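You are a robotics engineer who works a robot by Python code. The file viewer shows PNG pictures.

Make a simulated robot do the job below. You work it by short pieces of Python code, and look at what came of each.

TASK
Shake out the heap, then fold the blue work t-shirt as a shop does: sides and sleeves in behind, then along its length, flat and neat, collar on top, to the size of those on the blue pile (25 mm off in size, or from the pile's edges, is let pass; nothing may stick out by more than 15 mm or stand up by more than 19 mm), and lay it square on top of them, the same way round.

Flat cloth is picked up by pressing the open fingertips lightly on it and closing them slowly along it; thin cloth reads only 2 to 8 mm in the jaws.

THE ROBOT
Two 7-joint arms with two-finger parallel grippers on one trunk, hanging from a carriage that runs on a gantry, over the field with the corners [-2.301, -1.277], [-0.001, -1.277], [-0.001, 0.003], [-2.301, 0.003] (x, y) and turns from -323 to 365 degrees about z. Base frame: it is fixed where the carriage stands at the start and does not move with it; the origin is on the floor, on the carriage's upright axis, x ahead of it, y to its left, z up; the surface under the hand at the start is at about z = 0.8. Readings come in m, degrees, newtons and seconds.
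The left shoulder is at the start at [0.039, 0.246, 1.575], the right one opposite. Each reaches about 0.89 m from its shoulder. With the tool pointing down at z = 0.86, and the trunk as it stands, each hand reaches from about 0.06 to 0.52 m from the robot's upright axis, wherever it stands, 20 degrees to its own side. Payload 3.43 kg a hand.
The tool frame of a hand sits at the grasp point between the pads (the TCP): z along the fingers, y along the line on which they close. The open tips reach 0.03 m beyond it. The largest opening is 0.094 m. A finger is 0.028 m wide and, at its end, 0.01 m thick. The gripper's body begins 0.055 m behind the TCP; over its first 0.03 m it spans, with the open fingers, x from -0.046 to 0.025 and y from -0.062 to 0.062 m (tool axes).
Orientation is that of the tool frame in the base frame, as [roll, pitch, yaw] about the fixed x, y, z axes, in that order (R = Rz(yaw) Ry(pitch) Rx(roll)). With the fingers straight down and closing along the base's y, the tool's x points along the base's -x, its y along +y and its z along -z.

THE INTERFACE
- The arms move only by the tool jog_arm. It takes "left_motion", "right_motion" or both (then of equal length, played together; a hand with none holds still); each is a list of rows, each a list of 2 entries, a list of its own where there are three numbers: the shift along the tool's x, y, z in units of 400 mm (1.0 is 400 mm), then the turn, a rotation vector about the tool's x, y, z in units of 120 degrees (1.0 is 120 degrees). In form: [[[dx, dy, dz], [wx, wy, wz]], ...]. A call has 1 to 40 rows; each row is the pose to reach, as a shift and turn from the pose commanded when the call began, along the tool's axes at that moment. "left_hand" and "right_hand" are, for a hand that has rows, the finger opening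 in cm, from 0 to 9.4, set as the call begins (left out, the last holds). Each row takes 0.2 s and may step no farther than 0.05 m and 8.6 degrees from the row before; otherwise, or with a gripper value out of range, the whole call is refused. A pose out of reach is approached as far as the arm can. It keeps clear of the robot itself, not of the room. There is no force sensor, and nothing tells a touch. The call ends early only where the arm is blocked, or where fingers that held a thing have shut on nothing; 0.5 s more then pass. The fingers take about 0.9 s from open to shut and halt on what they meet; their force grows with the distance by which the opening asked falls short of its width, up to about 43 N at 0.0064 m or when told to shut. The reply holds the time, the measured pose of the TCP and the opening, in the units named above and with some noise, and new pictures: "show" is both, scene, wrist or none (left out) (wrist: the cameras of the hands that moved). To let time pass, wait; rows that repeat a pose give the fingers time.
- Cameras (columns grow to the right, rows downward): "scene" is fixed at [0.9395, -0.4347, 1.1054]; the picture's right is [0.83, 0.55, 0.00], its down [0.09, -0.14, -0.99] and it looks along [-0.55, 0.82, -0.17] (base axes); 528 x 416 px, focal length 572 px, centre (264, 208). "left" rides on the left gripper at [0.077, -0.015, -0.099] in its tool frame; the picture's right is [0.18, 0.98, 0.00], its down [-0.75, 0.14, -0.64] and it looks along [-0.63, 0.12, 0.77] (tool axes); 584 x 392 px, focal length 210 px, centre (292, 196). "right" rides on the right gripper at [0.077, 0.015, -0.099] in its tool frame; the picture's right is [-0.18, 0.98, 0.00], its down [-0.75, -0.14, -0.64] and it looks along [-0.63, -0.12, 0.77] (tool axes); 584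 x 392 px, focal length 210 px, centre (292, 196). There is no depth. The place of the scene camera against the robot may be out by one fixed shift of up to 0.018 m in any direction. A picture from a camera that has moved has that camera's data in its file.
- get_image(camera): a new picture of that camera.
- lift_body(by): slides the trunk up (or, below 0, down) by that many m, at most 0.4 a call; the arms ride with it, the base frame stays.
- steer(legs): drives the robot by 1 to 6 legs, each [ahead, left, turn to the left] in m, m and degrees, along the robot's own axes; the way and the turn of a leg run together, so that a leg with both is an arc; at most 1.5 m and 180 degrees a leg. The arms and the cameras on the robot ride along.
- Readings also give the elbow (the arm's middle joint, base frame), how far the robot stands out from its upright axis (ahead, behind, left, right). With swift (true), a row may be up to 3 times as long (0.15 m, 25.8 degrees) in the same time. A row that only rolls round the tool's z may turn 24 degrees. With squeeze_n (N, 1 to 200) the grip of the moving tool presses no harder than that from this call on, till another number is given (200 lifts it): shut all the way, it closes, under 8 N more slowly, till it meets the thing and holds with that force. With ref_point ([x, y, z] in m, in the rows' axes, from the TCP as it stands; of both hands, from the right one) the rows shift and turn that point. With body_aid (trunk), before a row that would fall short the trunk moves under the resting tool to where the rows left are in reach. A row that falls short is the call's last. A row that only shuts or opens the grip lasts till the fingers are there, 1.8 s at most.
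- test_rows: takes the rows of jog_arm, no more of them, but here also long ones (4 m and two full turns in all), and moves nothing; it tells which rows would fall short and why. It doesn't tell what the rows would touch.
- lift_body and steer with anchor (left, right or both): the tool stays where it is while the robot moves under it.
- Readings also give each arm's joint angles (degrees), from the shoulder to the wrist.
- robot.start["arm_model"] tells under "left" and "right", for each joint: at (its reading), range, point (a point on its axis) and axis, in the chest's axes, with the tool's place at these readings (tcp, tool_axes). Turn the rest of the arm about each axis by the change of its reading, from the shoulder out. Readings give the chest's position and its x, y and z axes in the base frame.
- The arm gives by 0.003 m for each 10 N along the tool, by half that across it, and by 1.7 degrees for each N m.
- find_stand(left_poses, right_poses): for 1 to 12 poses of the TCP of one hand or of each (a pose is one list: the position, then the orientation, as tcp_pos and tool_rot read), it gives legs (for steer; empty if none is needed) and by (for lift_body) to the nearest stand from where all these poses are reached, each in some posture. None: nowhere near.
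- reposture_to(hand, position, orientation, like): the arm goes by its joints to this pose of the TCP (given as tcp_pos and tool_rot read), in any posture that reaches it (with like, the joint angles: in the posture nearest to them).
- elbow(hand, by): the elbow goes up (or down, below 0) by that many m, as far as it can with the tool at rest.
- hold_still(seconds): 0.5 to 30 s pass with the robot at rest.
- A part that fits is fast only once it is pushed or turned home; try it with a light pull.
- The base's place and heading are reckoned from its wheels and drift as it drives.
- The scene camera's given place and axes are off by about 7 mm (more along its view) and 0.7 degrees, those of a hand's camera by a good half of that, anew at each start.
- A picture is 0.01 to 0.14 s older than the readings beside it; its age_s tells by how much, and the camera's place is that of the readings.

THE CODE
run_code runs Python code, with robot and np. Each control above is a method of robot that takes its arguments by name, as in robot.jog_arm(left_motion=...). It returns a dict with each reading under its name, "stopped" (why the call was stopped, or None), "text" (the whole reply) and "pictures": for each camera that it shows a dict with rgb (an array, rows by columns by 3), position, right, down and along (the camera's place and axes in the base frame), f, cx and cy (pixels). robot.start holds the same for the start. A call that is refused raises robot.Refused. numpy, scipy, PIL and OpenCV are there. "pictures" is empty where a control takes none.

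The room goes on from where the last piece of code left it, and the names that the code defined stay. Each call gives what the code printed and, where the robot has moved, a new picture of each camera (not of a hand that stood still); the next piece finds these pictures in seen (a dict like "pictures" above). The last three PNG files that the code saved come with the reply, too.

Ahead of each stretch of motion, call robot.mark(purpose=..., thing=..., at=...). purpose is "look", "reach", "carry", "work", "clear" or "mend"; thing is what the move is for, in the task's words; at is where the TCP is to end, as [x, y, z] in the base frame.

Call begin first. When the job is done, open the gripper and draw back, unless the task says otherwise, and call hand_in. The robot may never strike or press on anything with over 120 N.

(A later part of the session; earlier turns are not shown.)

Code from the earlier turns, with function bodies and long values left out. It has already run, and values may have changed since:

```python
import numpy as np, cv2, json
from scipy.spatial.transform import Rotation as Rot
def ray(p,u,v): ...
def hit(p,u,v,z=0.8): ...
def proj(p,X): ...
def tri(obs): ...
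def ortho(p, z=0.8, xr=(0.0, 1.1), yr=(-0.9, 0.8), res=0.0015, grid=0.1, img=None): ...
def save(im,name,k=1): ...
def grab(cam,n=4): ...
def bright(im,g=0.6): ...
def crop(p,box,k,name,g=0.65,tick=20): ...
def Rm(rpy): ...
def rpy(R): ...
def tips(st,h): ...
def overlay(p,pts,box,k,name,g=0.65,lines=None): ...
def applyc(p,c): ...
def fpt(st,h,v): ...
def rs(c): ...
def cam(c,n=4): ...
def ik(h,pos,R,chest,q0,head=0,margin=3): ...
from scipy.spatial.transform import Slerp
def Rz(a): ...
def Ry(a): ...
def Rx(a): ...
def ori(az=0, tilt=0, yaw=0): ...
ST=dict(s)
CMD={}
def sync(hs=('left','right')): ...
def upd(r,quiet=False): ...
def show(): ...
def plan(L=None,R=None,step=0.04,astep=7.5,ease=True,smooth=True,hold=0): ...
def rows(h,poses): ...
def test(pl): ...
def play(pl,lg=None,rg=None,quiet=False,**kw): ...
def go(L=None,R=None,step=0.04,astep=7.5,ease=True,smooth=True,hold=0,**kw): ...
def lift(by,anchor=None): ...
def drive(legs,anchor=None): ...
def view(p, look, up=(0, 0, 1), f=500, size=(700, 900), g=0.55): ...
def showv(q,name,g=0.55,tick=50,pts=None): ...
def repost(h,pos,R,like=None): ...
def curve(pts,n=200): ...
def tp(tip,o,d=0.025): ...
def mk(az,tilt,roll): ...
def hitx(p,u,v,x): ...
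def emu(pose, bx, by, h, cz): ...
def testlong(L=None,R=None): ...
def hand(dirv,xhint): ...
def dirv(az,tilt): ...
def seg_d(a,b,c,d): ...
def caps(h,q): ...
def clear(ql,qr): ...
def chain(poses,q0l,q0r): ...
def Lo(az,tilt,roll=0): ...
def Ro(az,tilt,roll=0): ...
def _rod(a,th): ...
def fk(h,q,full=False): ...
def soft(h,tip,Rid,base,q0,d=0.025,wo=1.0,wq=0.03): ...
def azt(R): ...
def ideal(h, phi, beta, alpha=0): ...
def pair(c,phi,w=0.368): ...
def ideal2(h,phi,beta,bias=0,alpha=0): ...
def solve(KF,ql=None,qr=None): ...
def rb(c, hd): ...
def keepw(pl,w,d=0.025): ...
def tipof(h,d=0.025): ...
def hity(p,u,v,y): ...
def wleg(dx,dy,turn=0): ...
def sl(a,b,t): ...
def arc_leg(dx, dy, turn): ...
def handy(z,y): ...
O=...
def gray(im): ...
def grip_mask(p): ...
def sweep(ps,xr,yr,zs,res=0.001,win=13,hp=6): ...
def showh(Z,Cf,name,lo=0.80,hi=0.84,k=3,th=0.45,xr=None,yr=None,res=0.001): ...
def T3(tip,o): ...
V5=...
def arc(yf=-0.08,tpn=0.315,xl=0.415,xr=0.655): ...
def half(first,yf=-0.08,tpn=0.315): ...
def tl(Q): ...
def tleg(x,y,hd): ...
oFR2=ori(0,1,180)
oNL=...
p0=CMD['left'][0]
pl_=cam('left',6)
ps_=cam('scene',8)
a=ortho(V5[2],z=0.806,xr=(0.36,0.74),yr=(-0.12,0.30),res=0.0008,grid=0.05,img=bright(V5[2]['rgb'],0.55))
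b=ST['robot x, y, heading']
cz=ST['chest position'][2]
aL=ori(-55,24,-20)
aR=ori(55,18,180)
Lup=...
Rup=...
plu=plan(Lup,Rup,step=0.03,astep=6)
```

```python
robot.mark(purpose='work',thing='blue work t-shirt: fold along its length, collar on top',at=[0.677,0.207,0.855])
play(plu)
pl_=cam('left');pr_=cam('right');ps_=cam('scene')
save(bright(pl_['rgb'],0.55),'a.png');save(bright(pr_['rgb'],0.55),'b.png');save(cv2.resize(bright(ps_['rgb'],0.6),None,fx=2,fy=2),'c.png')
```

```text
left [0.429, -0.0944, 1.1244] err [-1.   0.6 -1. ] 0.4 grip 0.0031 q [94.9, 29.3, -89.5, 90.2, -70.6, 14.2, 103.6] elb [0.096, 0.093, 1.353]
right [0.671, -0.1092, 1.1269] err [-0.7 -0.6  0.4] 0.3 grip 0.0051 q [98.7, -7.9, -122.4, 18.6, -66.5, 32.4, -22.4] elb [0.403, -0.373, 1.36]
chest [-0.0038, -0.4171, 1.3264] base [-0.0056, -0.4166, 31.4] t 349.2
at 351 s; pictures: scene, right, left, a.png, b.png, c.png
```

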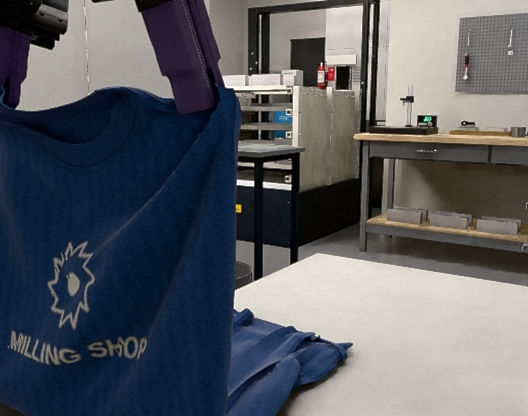

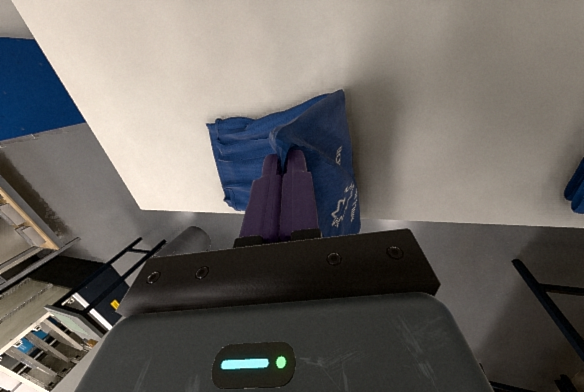

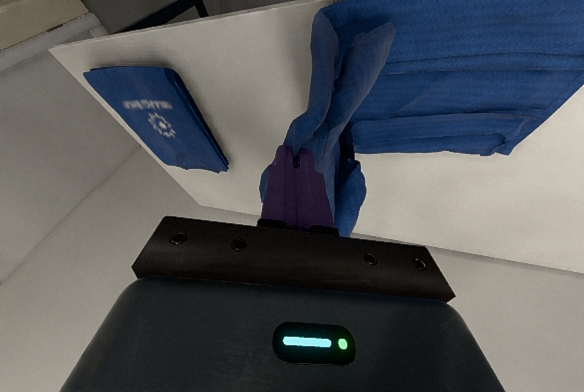

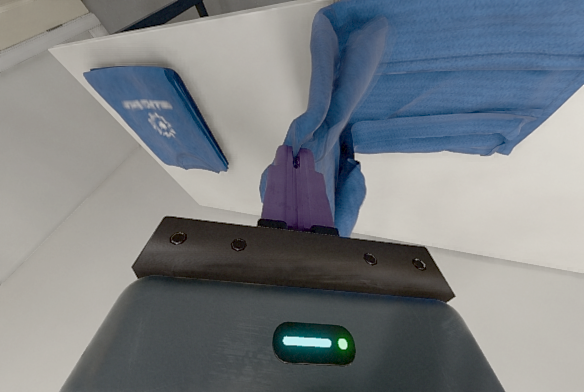

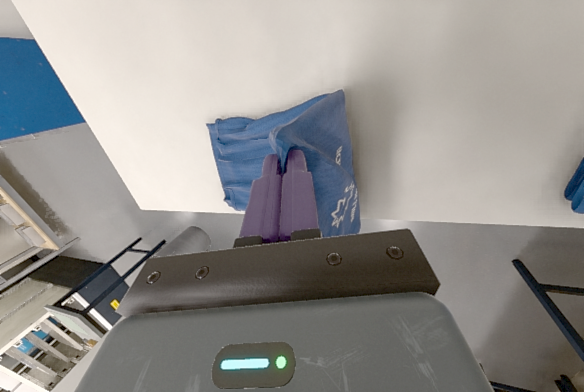

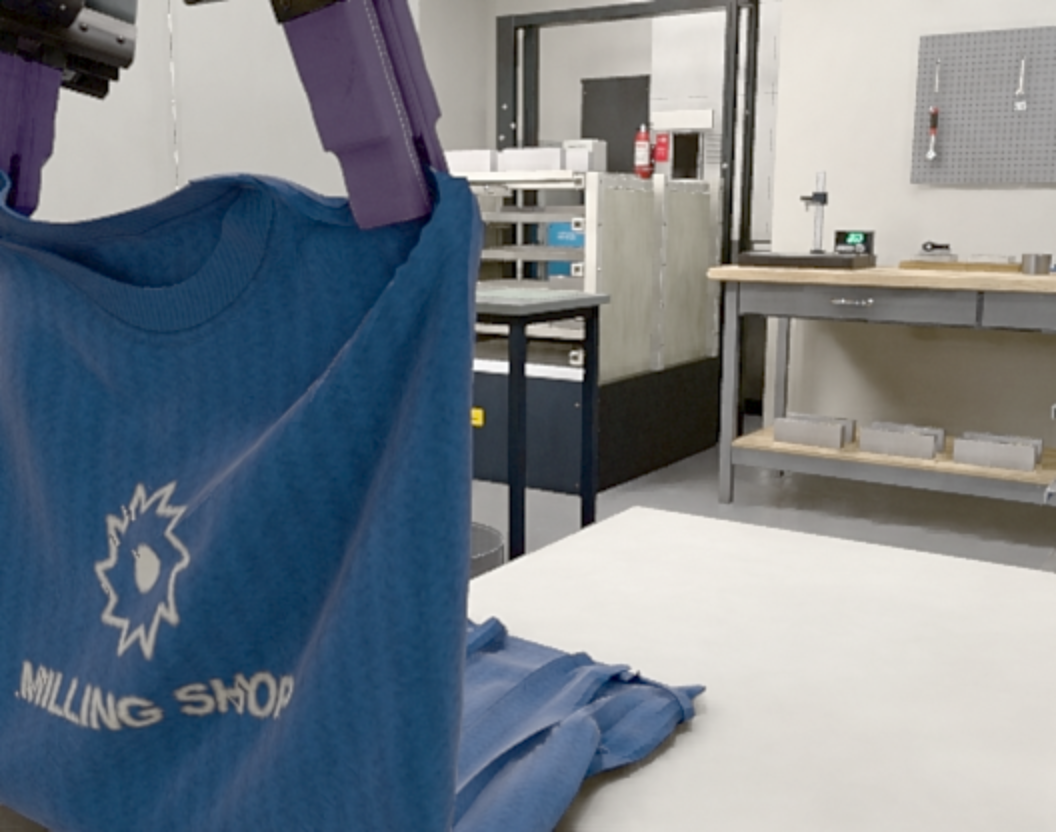

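```python
A0={h:CMD[h] for h in CMD}
leg=tleg(-0.008,-0.025,33);print(leg)
r=drive([leg],'both');print(r['text'][:200],r.get('stopped'))
print(tipof('left',0.03),tipof('right',0.03))
pl_=cam('left');pr_=cam('right')
O(pl_,'a.png',xr=(0.34,0.78),yr=(-0.25,0.28),res=0.0007,z=0.812,grid=0.05)
O(pr_,'b.png',xr=(0.34,0.78),yr=(-0.25,0.28),res=0.0007,z=0.812,grid=0.05)
```

```text
[0.2066502006319041, 0.3326589557421233, 1.6000000000000014]
left [0.4265, -0.0964, 1.1243] err [0. 0. 0.] 0.0 grip 0.0031 q [95.6, -20.1, -87.2, 80.3, -68.2, -0.5, 138.6] elb [0.228, 0.243, 1.358]
right [0.6693, -0.1107, 1.126] err [0. 0. 0.] 0.0 grip 0.0051 q [99.6, 70.9, -92.4, 96.0, -78.7, 2.7, -31.6] elb [0.445, -0.398, 1.348]
chest [-0.0078, -0.0293, 1.3264] base [-0.0082, -0.0282, 33.0] t 358.9
clock: 358.9
left_tcp_pos: [0.4265, -0.0964, 1.1243]
left_tool_rot: [-165.5, 19.6, 162.7]
left_grip_width: 0.0031
left_joint angles: [95.6, -20.1, -87.2, 80.3, -68.2, -0.5, 138.6]
left_elbow: [0.228,  None
[ 0.43356853 -0.10646891  1.09693848] [ 0.6745477  -0.10326114  1.0974146 ]
at 360 s; pictures: scene, a.png, b.png
```

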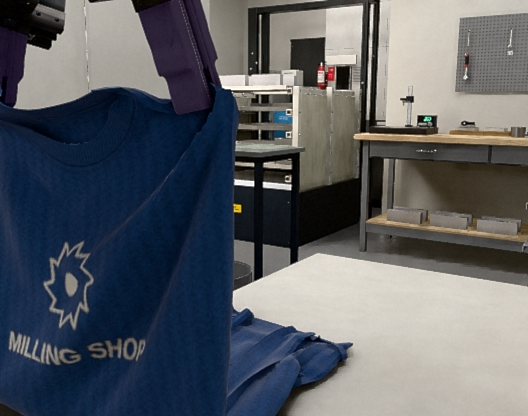

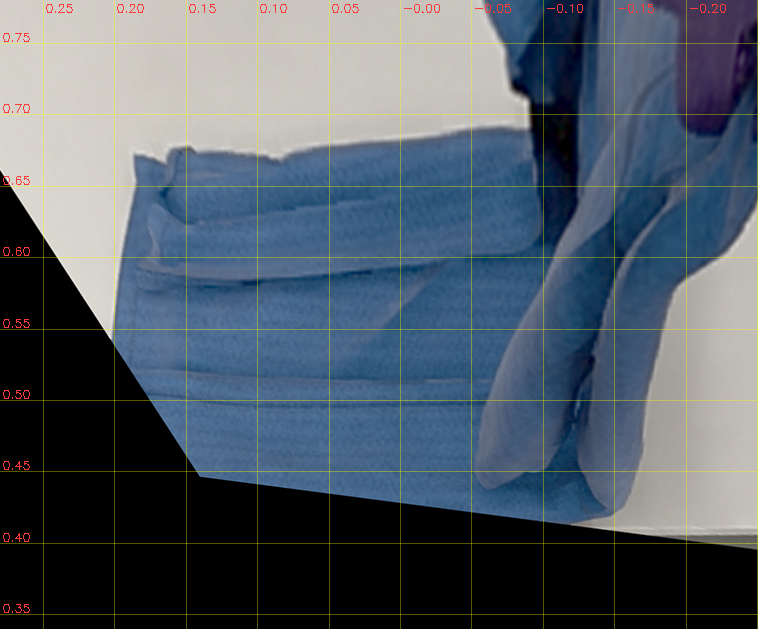

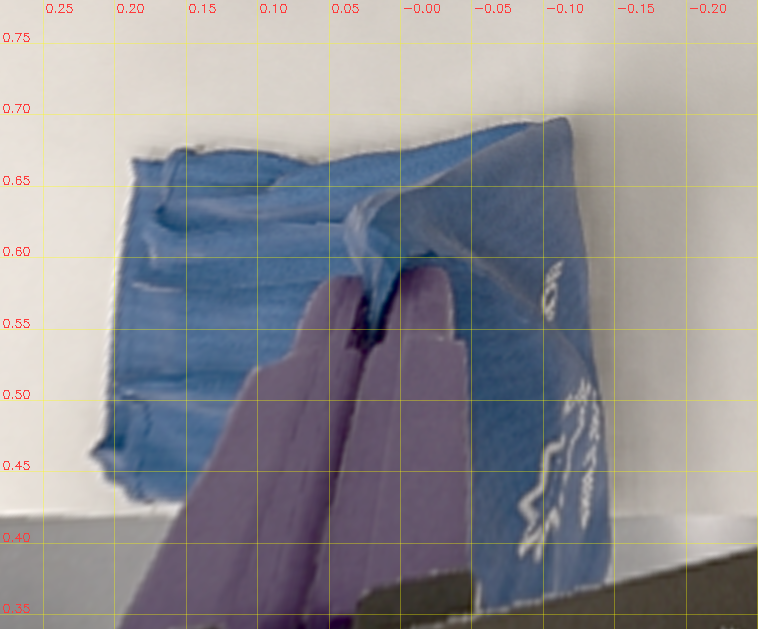

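```python
pl_=cam('left',8)
print(pl_['position'])
crop(pl_,(220,0,460,260),4,'a.png',g=0.5)
```

```text
[ 0.32738261 -0.05384603  1.19334998]
at 360 s; pictures: a.png
```

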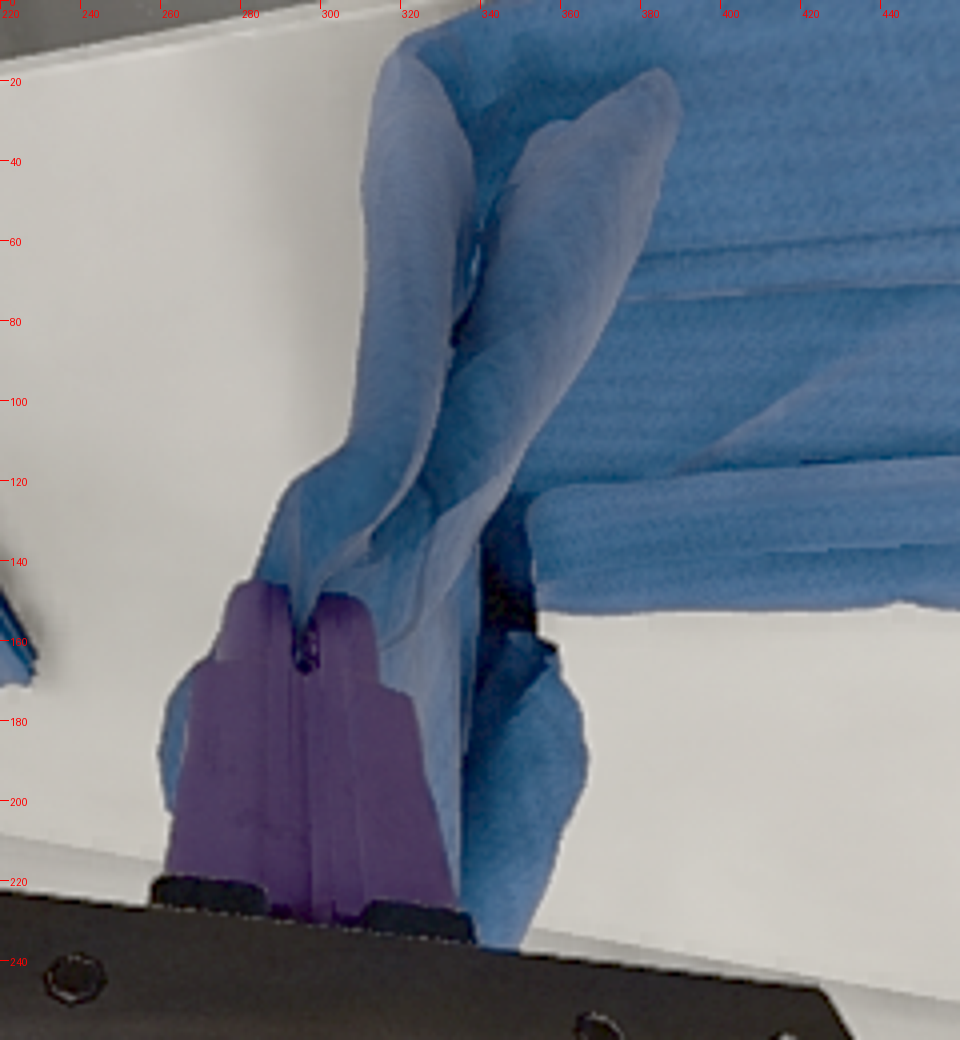

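```python
for nm,(u,v) in dict(neartip=(386,19),nearin=(358,32),nearroll=(320,14),fartip=(358,162),farout=(366,190),farin=(345,160)).items():
    print(nm,[hit(pl_,u,v,z).round(3).tolist() for z in (0.85,0.88,0.91,0.95)])
pr_=cam('right',8)
crop(pr_,(190,70,380,240),5,'a.png',g=0.5)
print(pr_['position'])
```

```text
neartip [[0.429, -0.058, 0.85], [0.42, -0.058, 0.88], [0.411, -0.058, 0.91], [0.399, -0.057, 0.95]]
nearin [[0.439, -0.091, 0.85], [0.429, -0.088, 0.88], [0.42, -0.085, 0.91], [0.407, -0.08, 0.95]]
nearroll [[0.414, -0.14, 0.85], [0.407, -0.133, 0.88], [0.399, -0.125, 0.91], [0.389, -0.115, 0.95]]
fartip [[0.681, -0.079, 0.85], [0.65, -0.076, 0.88], [0.619, -0.074, 0.91], [0.578, -0.071, 0.95]]
farout [[0.779, -0.054, 0.85], [0.739, -0.054, 0.88], [0.7, -0.054, 0.91], [0.647, -0.054, 0.95]]
farin [[0.677, -0.107, 0.85], [0.647, -0.102, 0.88], [0.616, -0.097, 0.91], [0.576, -0.091, 0.95]]
[ 0.73115295 -0.15151411  1.22979818]
at 360 s; pictures: a.png
```

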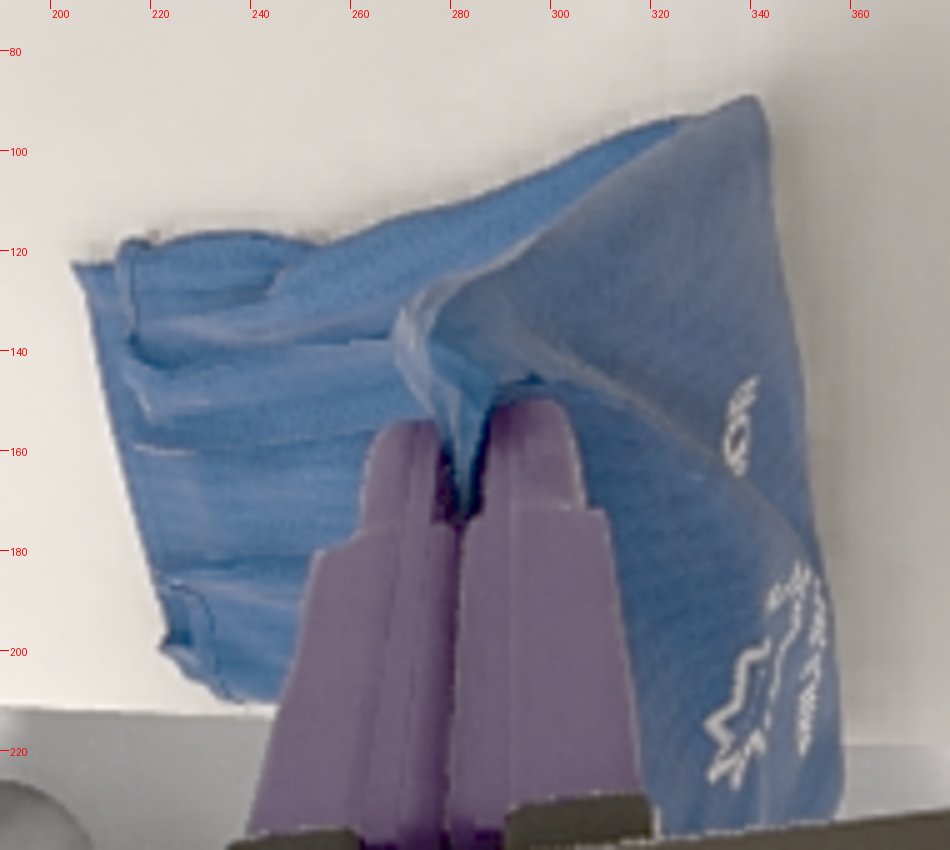

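```python
aL2=ori(-55,22,-20)
L=[T3((0.475,-0.098,1.092),aL2),T3((0.515,-0.09,1.08),aL2)]
R=[T3((0.673,-0.096,1.094),ori(55,16,180)),T3((0.668,-0.088,1.086),ori(55,14,180))]
pl=plan(L,R,step=0.02,astep=6);r=test(pl)
ql=np.array(ST['left_joint angles']);qr=np.array(ST['right_joint angles']);b=ST['robot x, y, heading']
chain([(L[-1],R[-1],(b[0],b[1],b[2],ST['chest position'][2]))],ql,qr)
if 'every row' in r['text']:
    play(pl)
    pl_=cam('left',6);pr_=cam('right',6)
    crop(pl_,(180,0,460,260),3.6,'a.png',g=0.5);crop(pr_,(170,50,400,240),4,'b.png',g=0.5);print(pl_['position'])
```

```text
6 rows: left hand would fall short: row 3, 4, 5, 6 (row 3: joint 2 at its end (1 is at the shoulder); short by 0.009 m and 0.0 degrees; no clear posture reaches the last pose from here; it does with the tool turned by [-5.0, -14.0, 3.0] degrees about the base axes; with body_aid the robot looks for a place from which the rows are in reach)
L [ 96. -20. -93.  68. -59.   6. 128.] 19 6 [0.23 0.25 1.35] | R [ 99.  67. -93.  94. -81.   3. -29.] 0 0 [ 0.46 -0.38  1.35] | clr 0.086
at 360 s; pictures: scene
```

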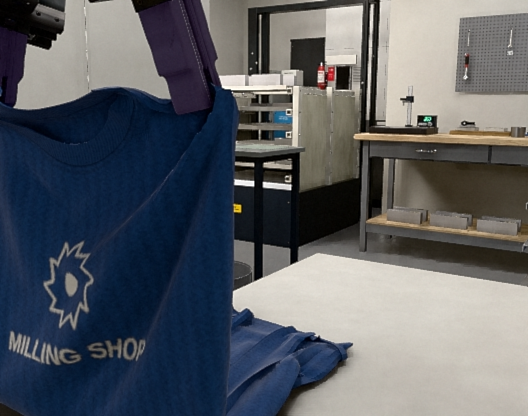

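```python
aL2=ori(-35,36,-20)
L=[T3((0.475,-0.098,1.092),ori(-43,30,-20)),T3((0.515,-0.088,1.08),aL2)]
R=[T3((0.673,-0.096,1.094),ori(55,16,180)),T3((0.668,-0.088,1.086),ori(55,14,180))]
pl=plan(L,R,step=0.02,astep=6);r=test(pl)
chain([(L[-1],R[-1],(b[0],b[1],b[2],ST['chest position'][2]))],ql,qr)
if 'every row' in r['text']:
    play(pl)
    pl_=cam('left',6);pr_=cam('right',6)
    crop(pl_,(180,0,460,260),3.6,'a.png',g=0.5);crop(pr_,(170,50,400,240),4,'b.png',g=0.5);print(pl_['position'])
```

```text
5 rows: every row is in reach
L [ 93. -18. -94.  77. -53. -12. 130.] 0 0 [0.23 0.26 1.34] | R [ 99.  67. -93.  94. -81.   3. -29.] 0 0 [ 0.46 -0.38  1.35] | clr 0.094
left [0.5008, -0.0779, 1.1045] err [ 0.2 -0.   0.2] 0.3 grip 0.0031 q [92.8, -18.1, -93.4, 77.3, -54.3, -12.8, 130.0] elb [0.227, 0.256, 1.34]
right [0.6641, -0.0938, 1.1147] err [ 0.3  0.1 -0.4] 0.2 grip 0.0051 q [106.6, 66.1, -103.9, 94.8, -77.0, 5.1, -27.7] elb [0.457, -0.3761, 1.367]
chest [-0.0076, -0.0292, 1.3267] base [-0.0083, -0.0282, 33.0] t 361.1
[ 0.38503062 -0.03960431  1.1438508 ]
at 363 s; pictures: scene, right, left, a.png, b.png
```

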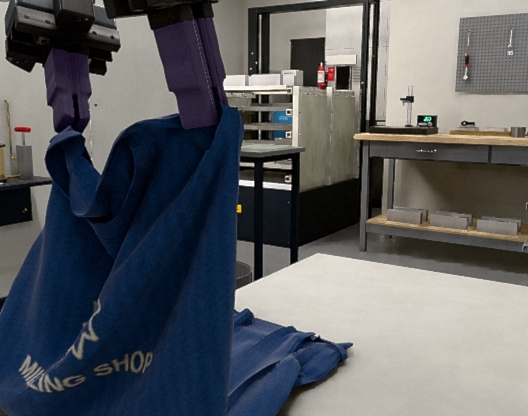

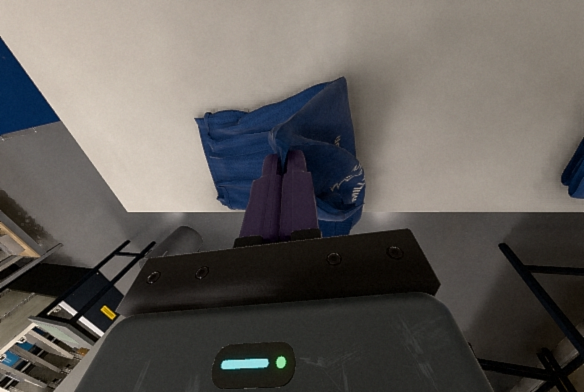

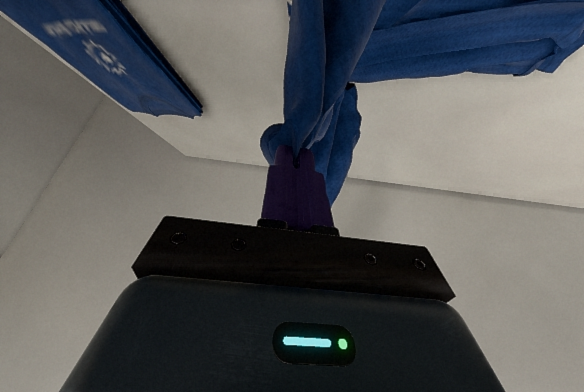

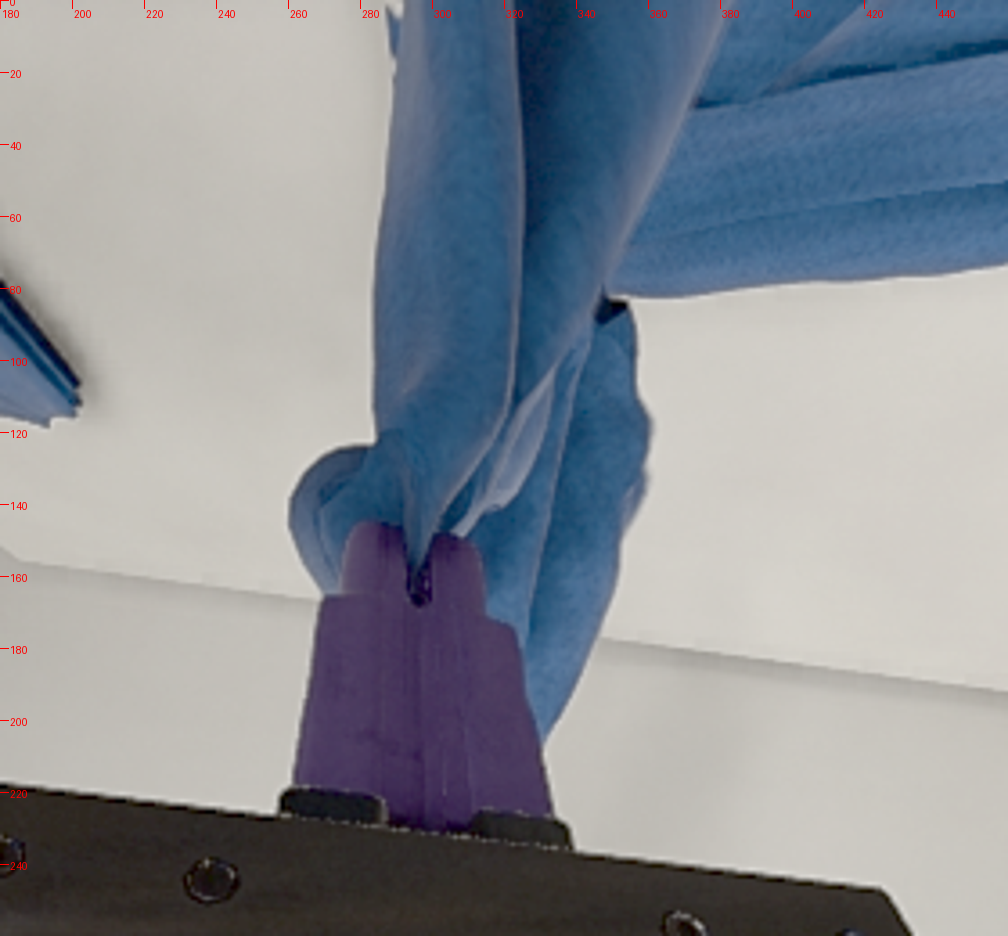

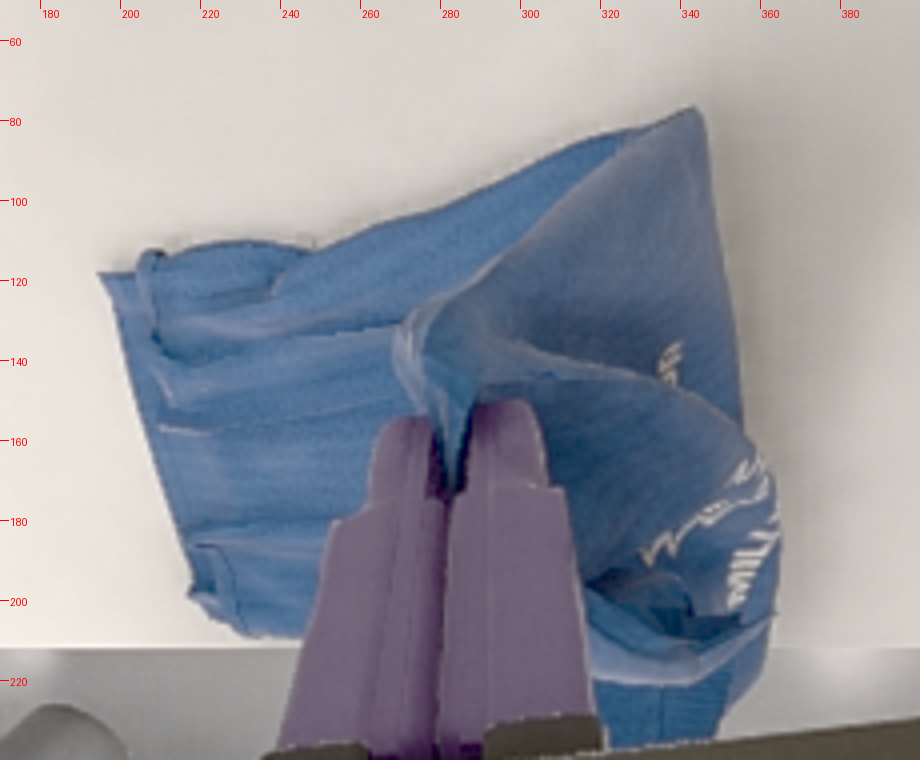

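```python
L=[T3((0.51,-0.06,1.058),ori(-38,31,-18)),T3((0.495,-0.03,1.033),ori(-42,25,-15)),T3((0.455,0.015,0.993),ori(-60,15,-8)),T3((0.436,0.05,0.96),ori(-80,12,0))]
R=[T3((0.668,-0.058,1.06),ori(55,12,180)),T3((0.67,-0.028,1.035),ori(55,10,180)),T3((0.675,0.018,0.993),ori(55,8,180)),T3((0.677,0.053,0.96),ori(55,6,180))]
pl=plan(L,R,step=0.025,astep=6);r=test(pl)
if 'every row' in r['text']:
    play(pl)
    pl_=cam('left',6);pr_=cam('right',6)
    crop(pl_,(100,0,500,260),2.6,'a.png',g=0.5);print(pl_['position'])
    O(pl_,'b.png',xr=(0.34,0.78),yr=(-0.25,0.28),res=0.0007,z=0.82,grid=0.05)
    O(pr_,'c.png',xr=(0.34,0.78),yr=(-0.25,0.28),res=0.0007,z=0.82,grid=0.05)
```

```text
9 rows: every row is in reach
left [0.4346, 0.0557, 0.9889] err [-0.3 -0.4 -0.4] 0.3 grip 0.0029 q [84.3, -10.4, -97.2, 71.2, -72.1, 2.7, 138.7] elb [0.215, 0.299, 1.291]
right [0.675, 0.0493, 0.9894] err [-0.2 -1.1 -0.4] 0.3 grip 0.0051 q [93.1, 35.8, -111.2, 68.4, -66.6, 8.1, -22.5] elb [0.5, -0.201, 1.332]
chest [-0.0077, -0.0294, 1.3276] base [-0.0083, -0.0283, 33.0] t 364.9
[0.35288944 0.06146389 1.08721752]
at 365 s; pictures: scene, right, left, a.png, b.png, c.png
```

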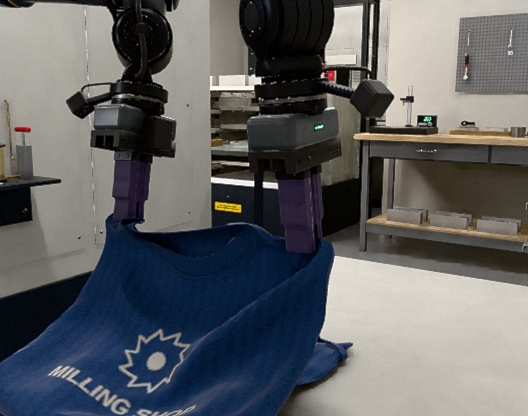

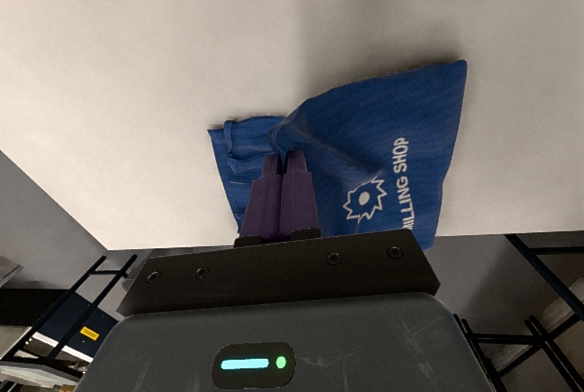

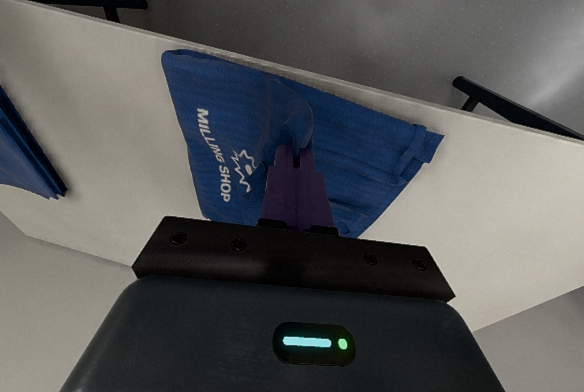

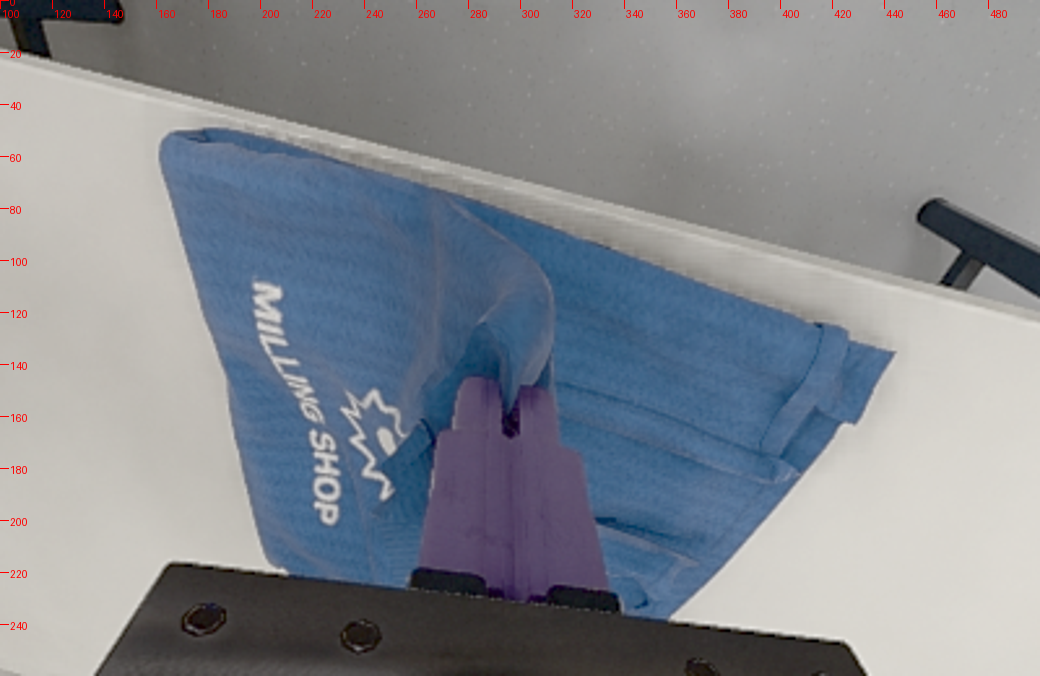

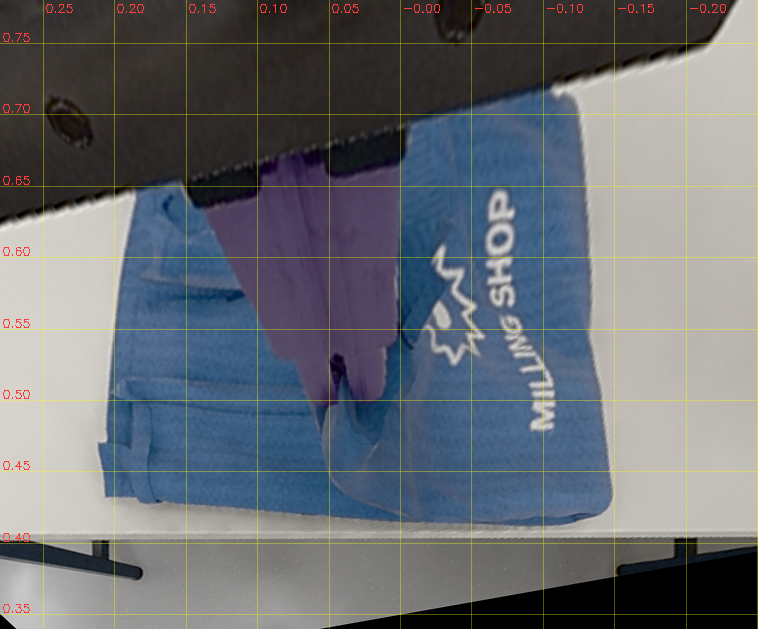

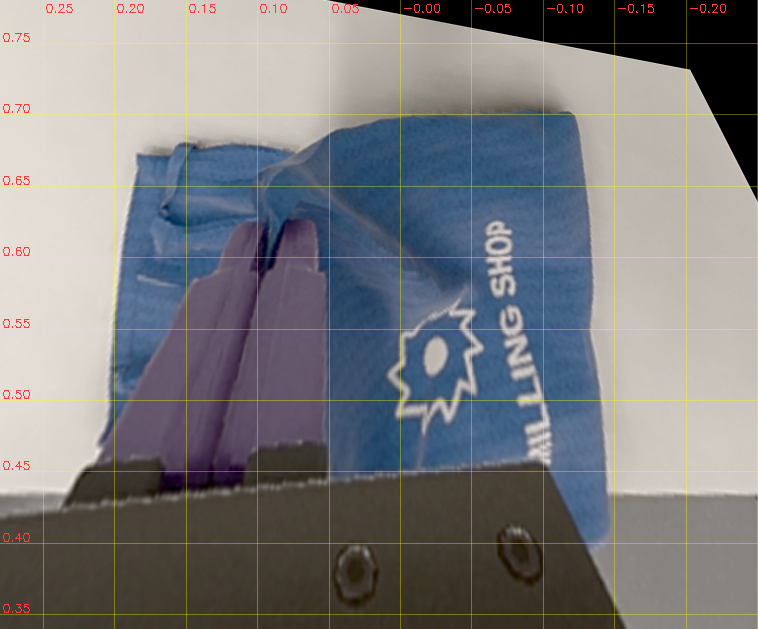

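```python
L=[T3((0.438,0.085,0.955),ori(-85,14,6)),T3((0.439,0.118,0.935),ori(-90,16,12))]
R=[T3((0.675,0.08,0.955),ori(55,5,180)),T3((0.674,0.108,0.935),ori(55,4,180))]
pl=plan(L,R,step=0.02,astep=6);r=test(pl)
if 'every row' in r['text']:
    play(pl)
    pl_=cam('left',6);pr_=cam('right',6)
    O(pl_,'b.png',xr=(0.34,0.78),yr=(-0.25,0.28),res=0.0007,z=0.82,grid=0.05)
    O(pr_,'c.png',xr=(0.34,0.78),yr=(-0.25,0.28),res=0.0007,z=0.82,grid=0.05)
```

```text
5 rows: every row is in reach
left [0.4392, 0.1259, 0.9641] err [ 0.2 -0.4  0.3] 0.1 grip 0.0029 q [81.5, -2.5, -97.2, 68.2, -70.7, 7.2, 140.0] elb [0.196, 0.342, 1.273]
right [0.6729, 0.1055, 0.965] err [ 0.1 -0.8  0.1] 0.2 grip 0.0051 q [89.6, 22.8, -112.7, 52.8, -67.1, 12.5, -23.9] elb [0.488, -0.125, 1.312]
chest [-0.0076, -0.0294, 1.3265] base [-0.0083, -0.0283, 33.0] t 366.7
at 367 s; pictures: scene, right, left, b.png, c.png
```

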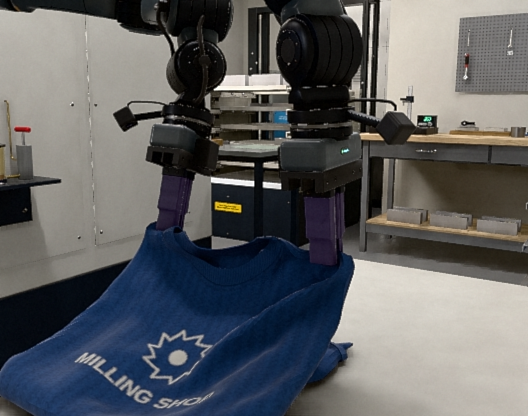

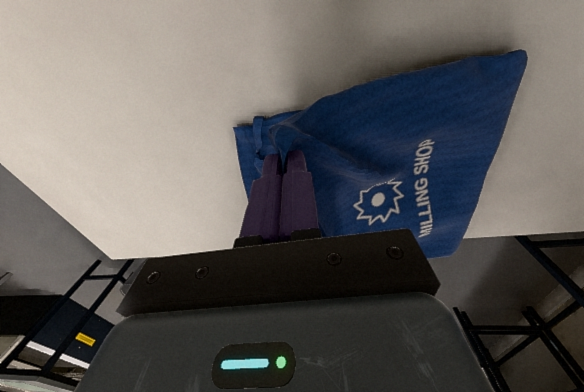

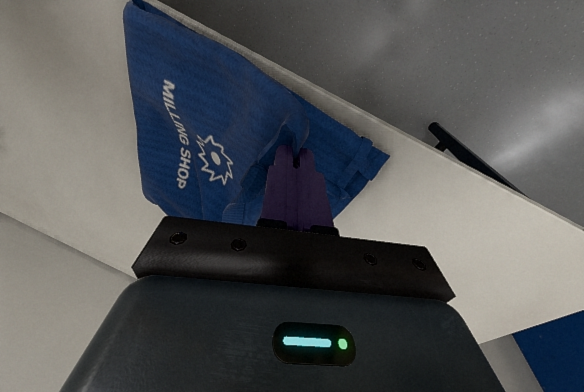

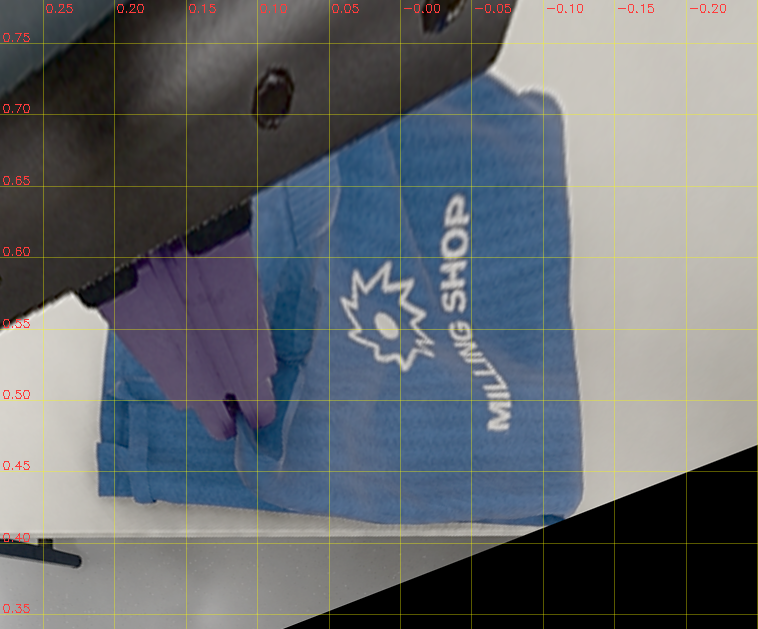

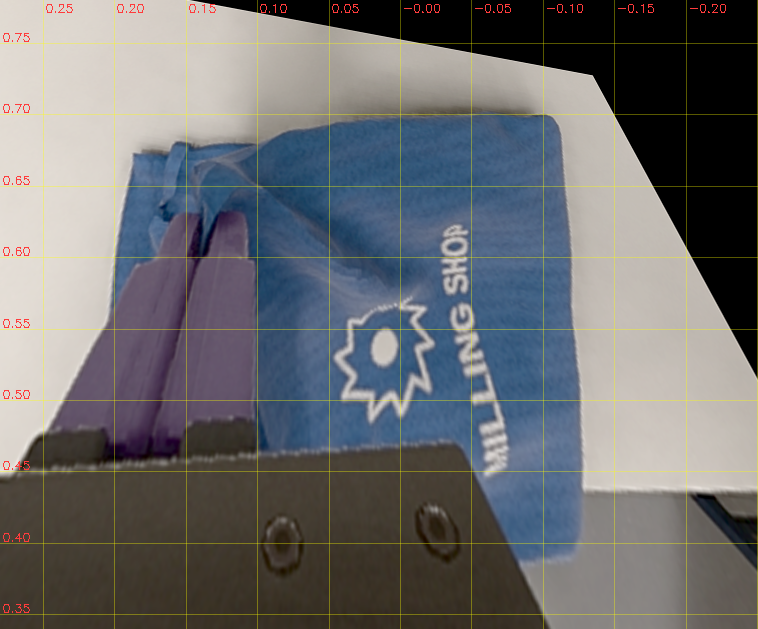

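```python
oEL=ori(-90,24,20)
for oER in [ori(-90,14,180),ori(-70,10,180),ori(-30,8,180),ori(0,5,180),ori(45,6,180)]:
    L=[T3((0.44,0.16,0.885),ori(-90,20,17)),T3((0.44,0.188,0.84),oEL)]
    R=[T3((0.673,0.15,0.885),Slerp([0,1],Rot.from_matrix([CMD['right'][1],oER]))(0.5).as_matrix()),T3((0.673,0.18,0.84),oER)]
    r=test(plan(L+[T3((0.44,0.2,0.828),oEL)],R+[T3((0.673,0.193,0.828),oER)],step=0.02,astep=6))
    if 'every row' in r['text']: break
print(tl(oER))
if 'every row' in r['text']:
    play(plan(L,R,step=0.02,astep=6))
    pl_=cam('left',6);pr_=cam('right',6);ps_=cam('scene',6)
    O(pl_,'b.png',xr=(0.34,0.78),yr=(-0.2,0.3),res=0.0007,z=0.825,grid=0.05)
    O(pr_,'c.png',xr=(0.34,0.78),yr=(-0.2,0.3),res=0.0007,z=0.825,grid=0.05)
    crop(ps_,(0,240,420,416),2.8,'a.png',g=0.55)
```

```text
9 rows: right hand would fall short: row 7, 8, 9 (row 7: the arm is stretched; short by 0.019 m and 3.0 degrees; the last pose is in reach with the trunk moved by -0.15 m; with body_aid the robot looks for a place from which the rows are in reach)
9 rows: right hand would fall short: row 5, 6, 7, 8, 9 (row 5: joint 3 at its end (1 is at the shoulder); short by 0.007 m and 1.0 degrees; the last pose is in reach with the trunk moved by -0.1 m; with body_aid the robot looks for a place from which the rows are in reach)
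9 rows: every row is in reach
(-30, 8)
left [0.4394, 0.2003, 0.867] err [-0.6  0.1 -0.4] 0.2 grip 0.0029 q [71.8, 1.5, -100.0, 51.9, -63.1, 14.8, 128.0] elb [0.173, 0.355, 1.215]
right [0.6696, 0.1818, 0.8692] err [ 0.2 -0.3 -0.5] 0.3 grip 0.0051 q [65.3, -1.5, -25.1, 7.0, -34.8, -63.8, -101.9] elb [0.416, -0.021, 1.211]
chest [-0.0076, -0.0293, 1.3263] base [-0.0083, -0.0282, 33.0] t 370.7
at 371 s; pictures: scene, right, left, b.png, c.png, a.png
```

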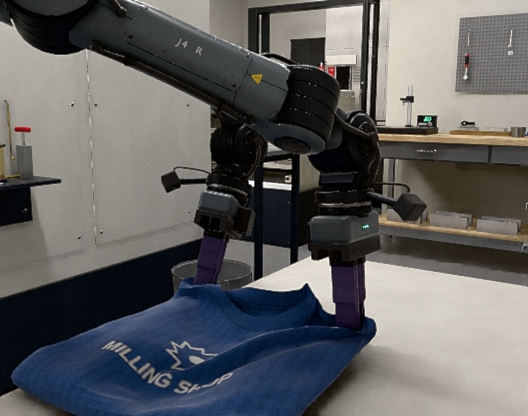

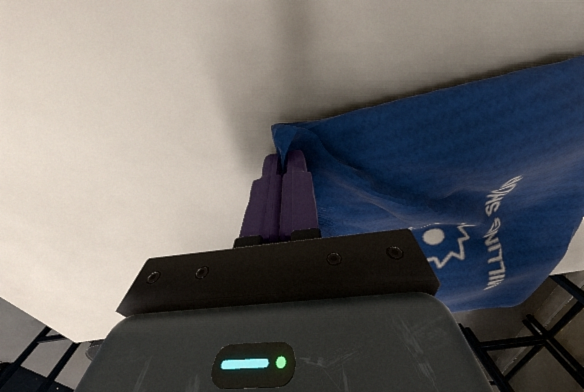

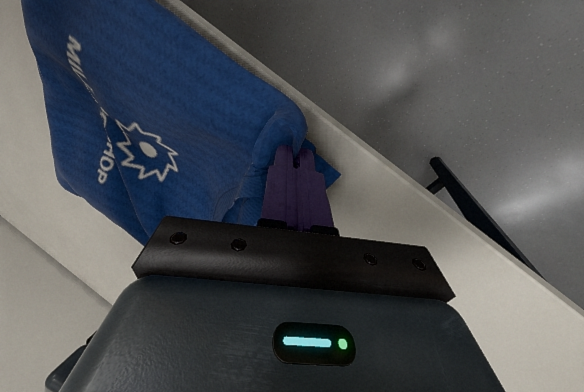

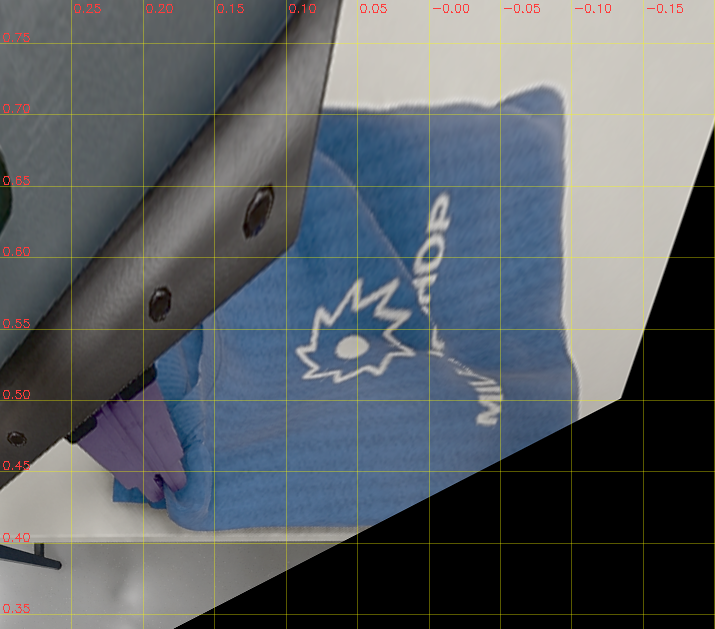

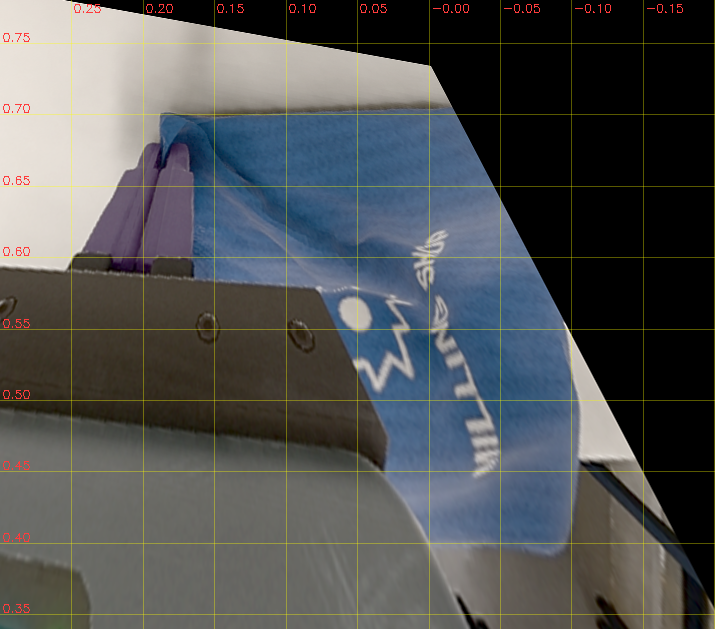

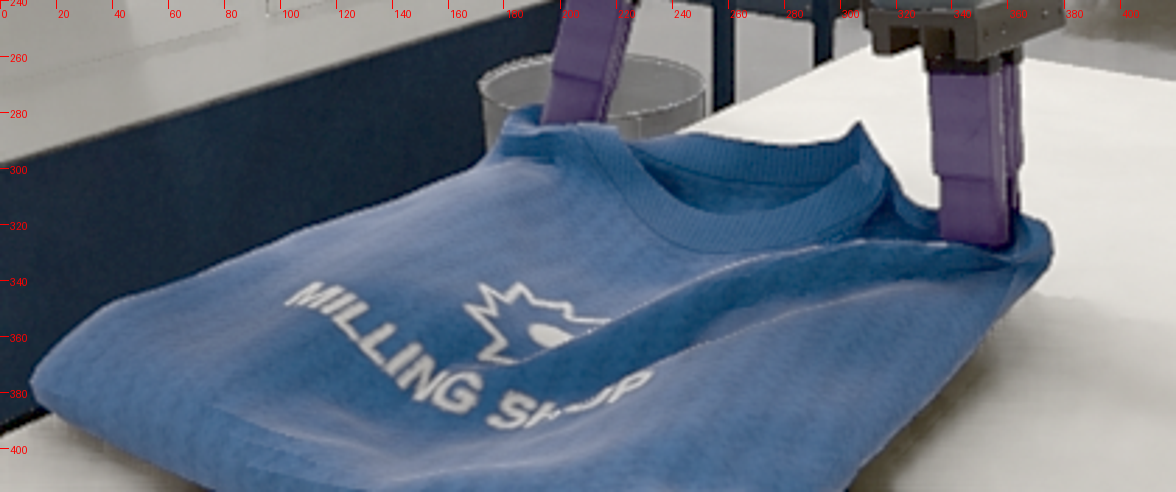

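```python
for oER in [ori(0,8,180),ori(25,10,180),ori(40,13,180)]:
    L=[T3((0.439,0.20,0.838),oEL),T3((0.438,0.21,0.83),oEL)]
    R=[T3((0.674,0.196,0.838),Slerp([0,1],Rot.from_matrix([CMD['right'][1],oER]))(0.6).as_matrix()),T3((0.675,0.209,0.83),oER)]
    pl=plan(L,R,step=0.01,astep=4);r=test(pl)
    if 'every row' in r['text']: break
print(tl(oER))
if 'every row' in r['text']:
    play(pl)
    pl_=cam('left',6);pr_=cam('right',6);ps_=cam('scene',6)
    O(pl_,'b.png',xr=(0.34,0.78),yr=(-0.2,0.3),res=0.0007,z=0.825,grid=0.05)
    O(ps_,'c.png',xr=(0.34,0.78),yr=(-0.2,0.3),res=0.0007,z=0.815,grid=0.05)
    crop(ps_,(0,240,420,416),2.8,'a.png',g=0.55)
```

```text
4 rows: every row is in reach
(0, 8)
left [0.4378, 0.2225, 0.8575] err [-0.2  0.3  0.1] 0.2 grip 0.0029 q [71.5, 2.0, -101.2, 48.9, -62.7, 16.8, 125.0] elb [0.17, 0.358, 1.213]
right [0.6704, 0.209, 0.86] err [-0.4  0.   0.3] 0.3 grip 0.0051 q [61.8, -4.7, -15.5, 10.0, -13.5, -65.2, -122.1] elb [0.401, -0.014, 1.194]
chest [-0.0077, -0.0293, 1.3264] base [-0.0083, -0.0282, 33.0] t 372.2
at 372 s; pictures: scene, right, left, b.png, c.png, a.png
```

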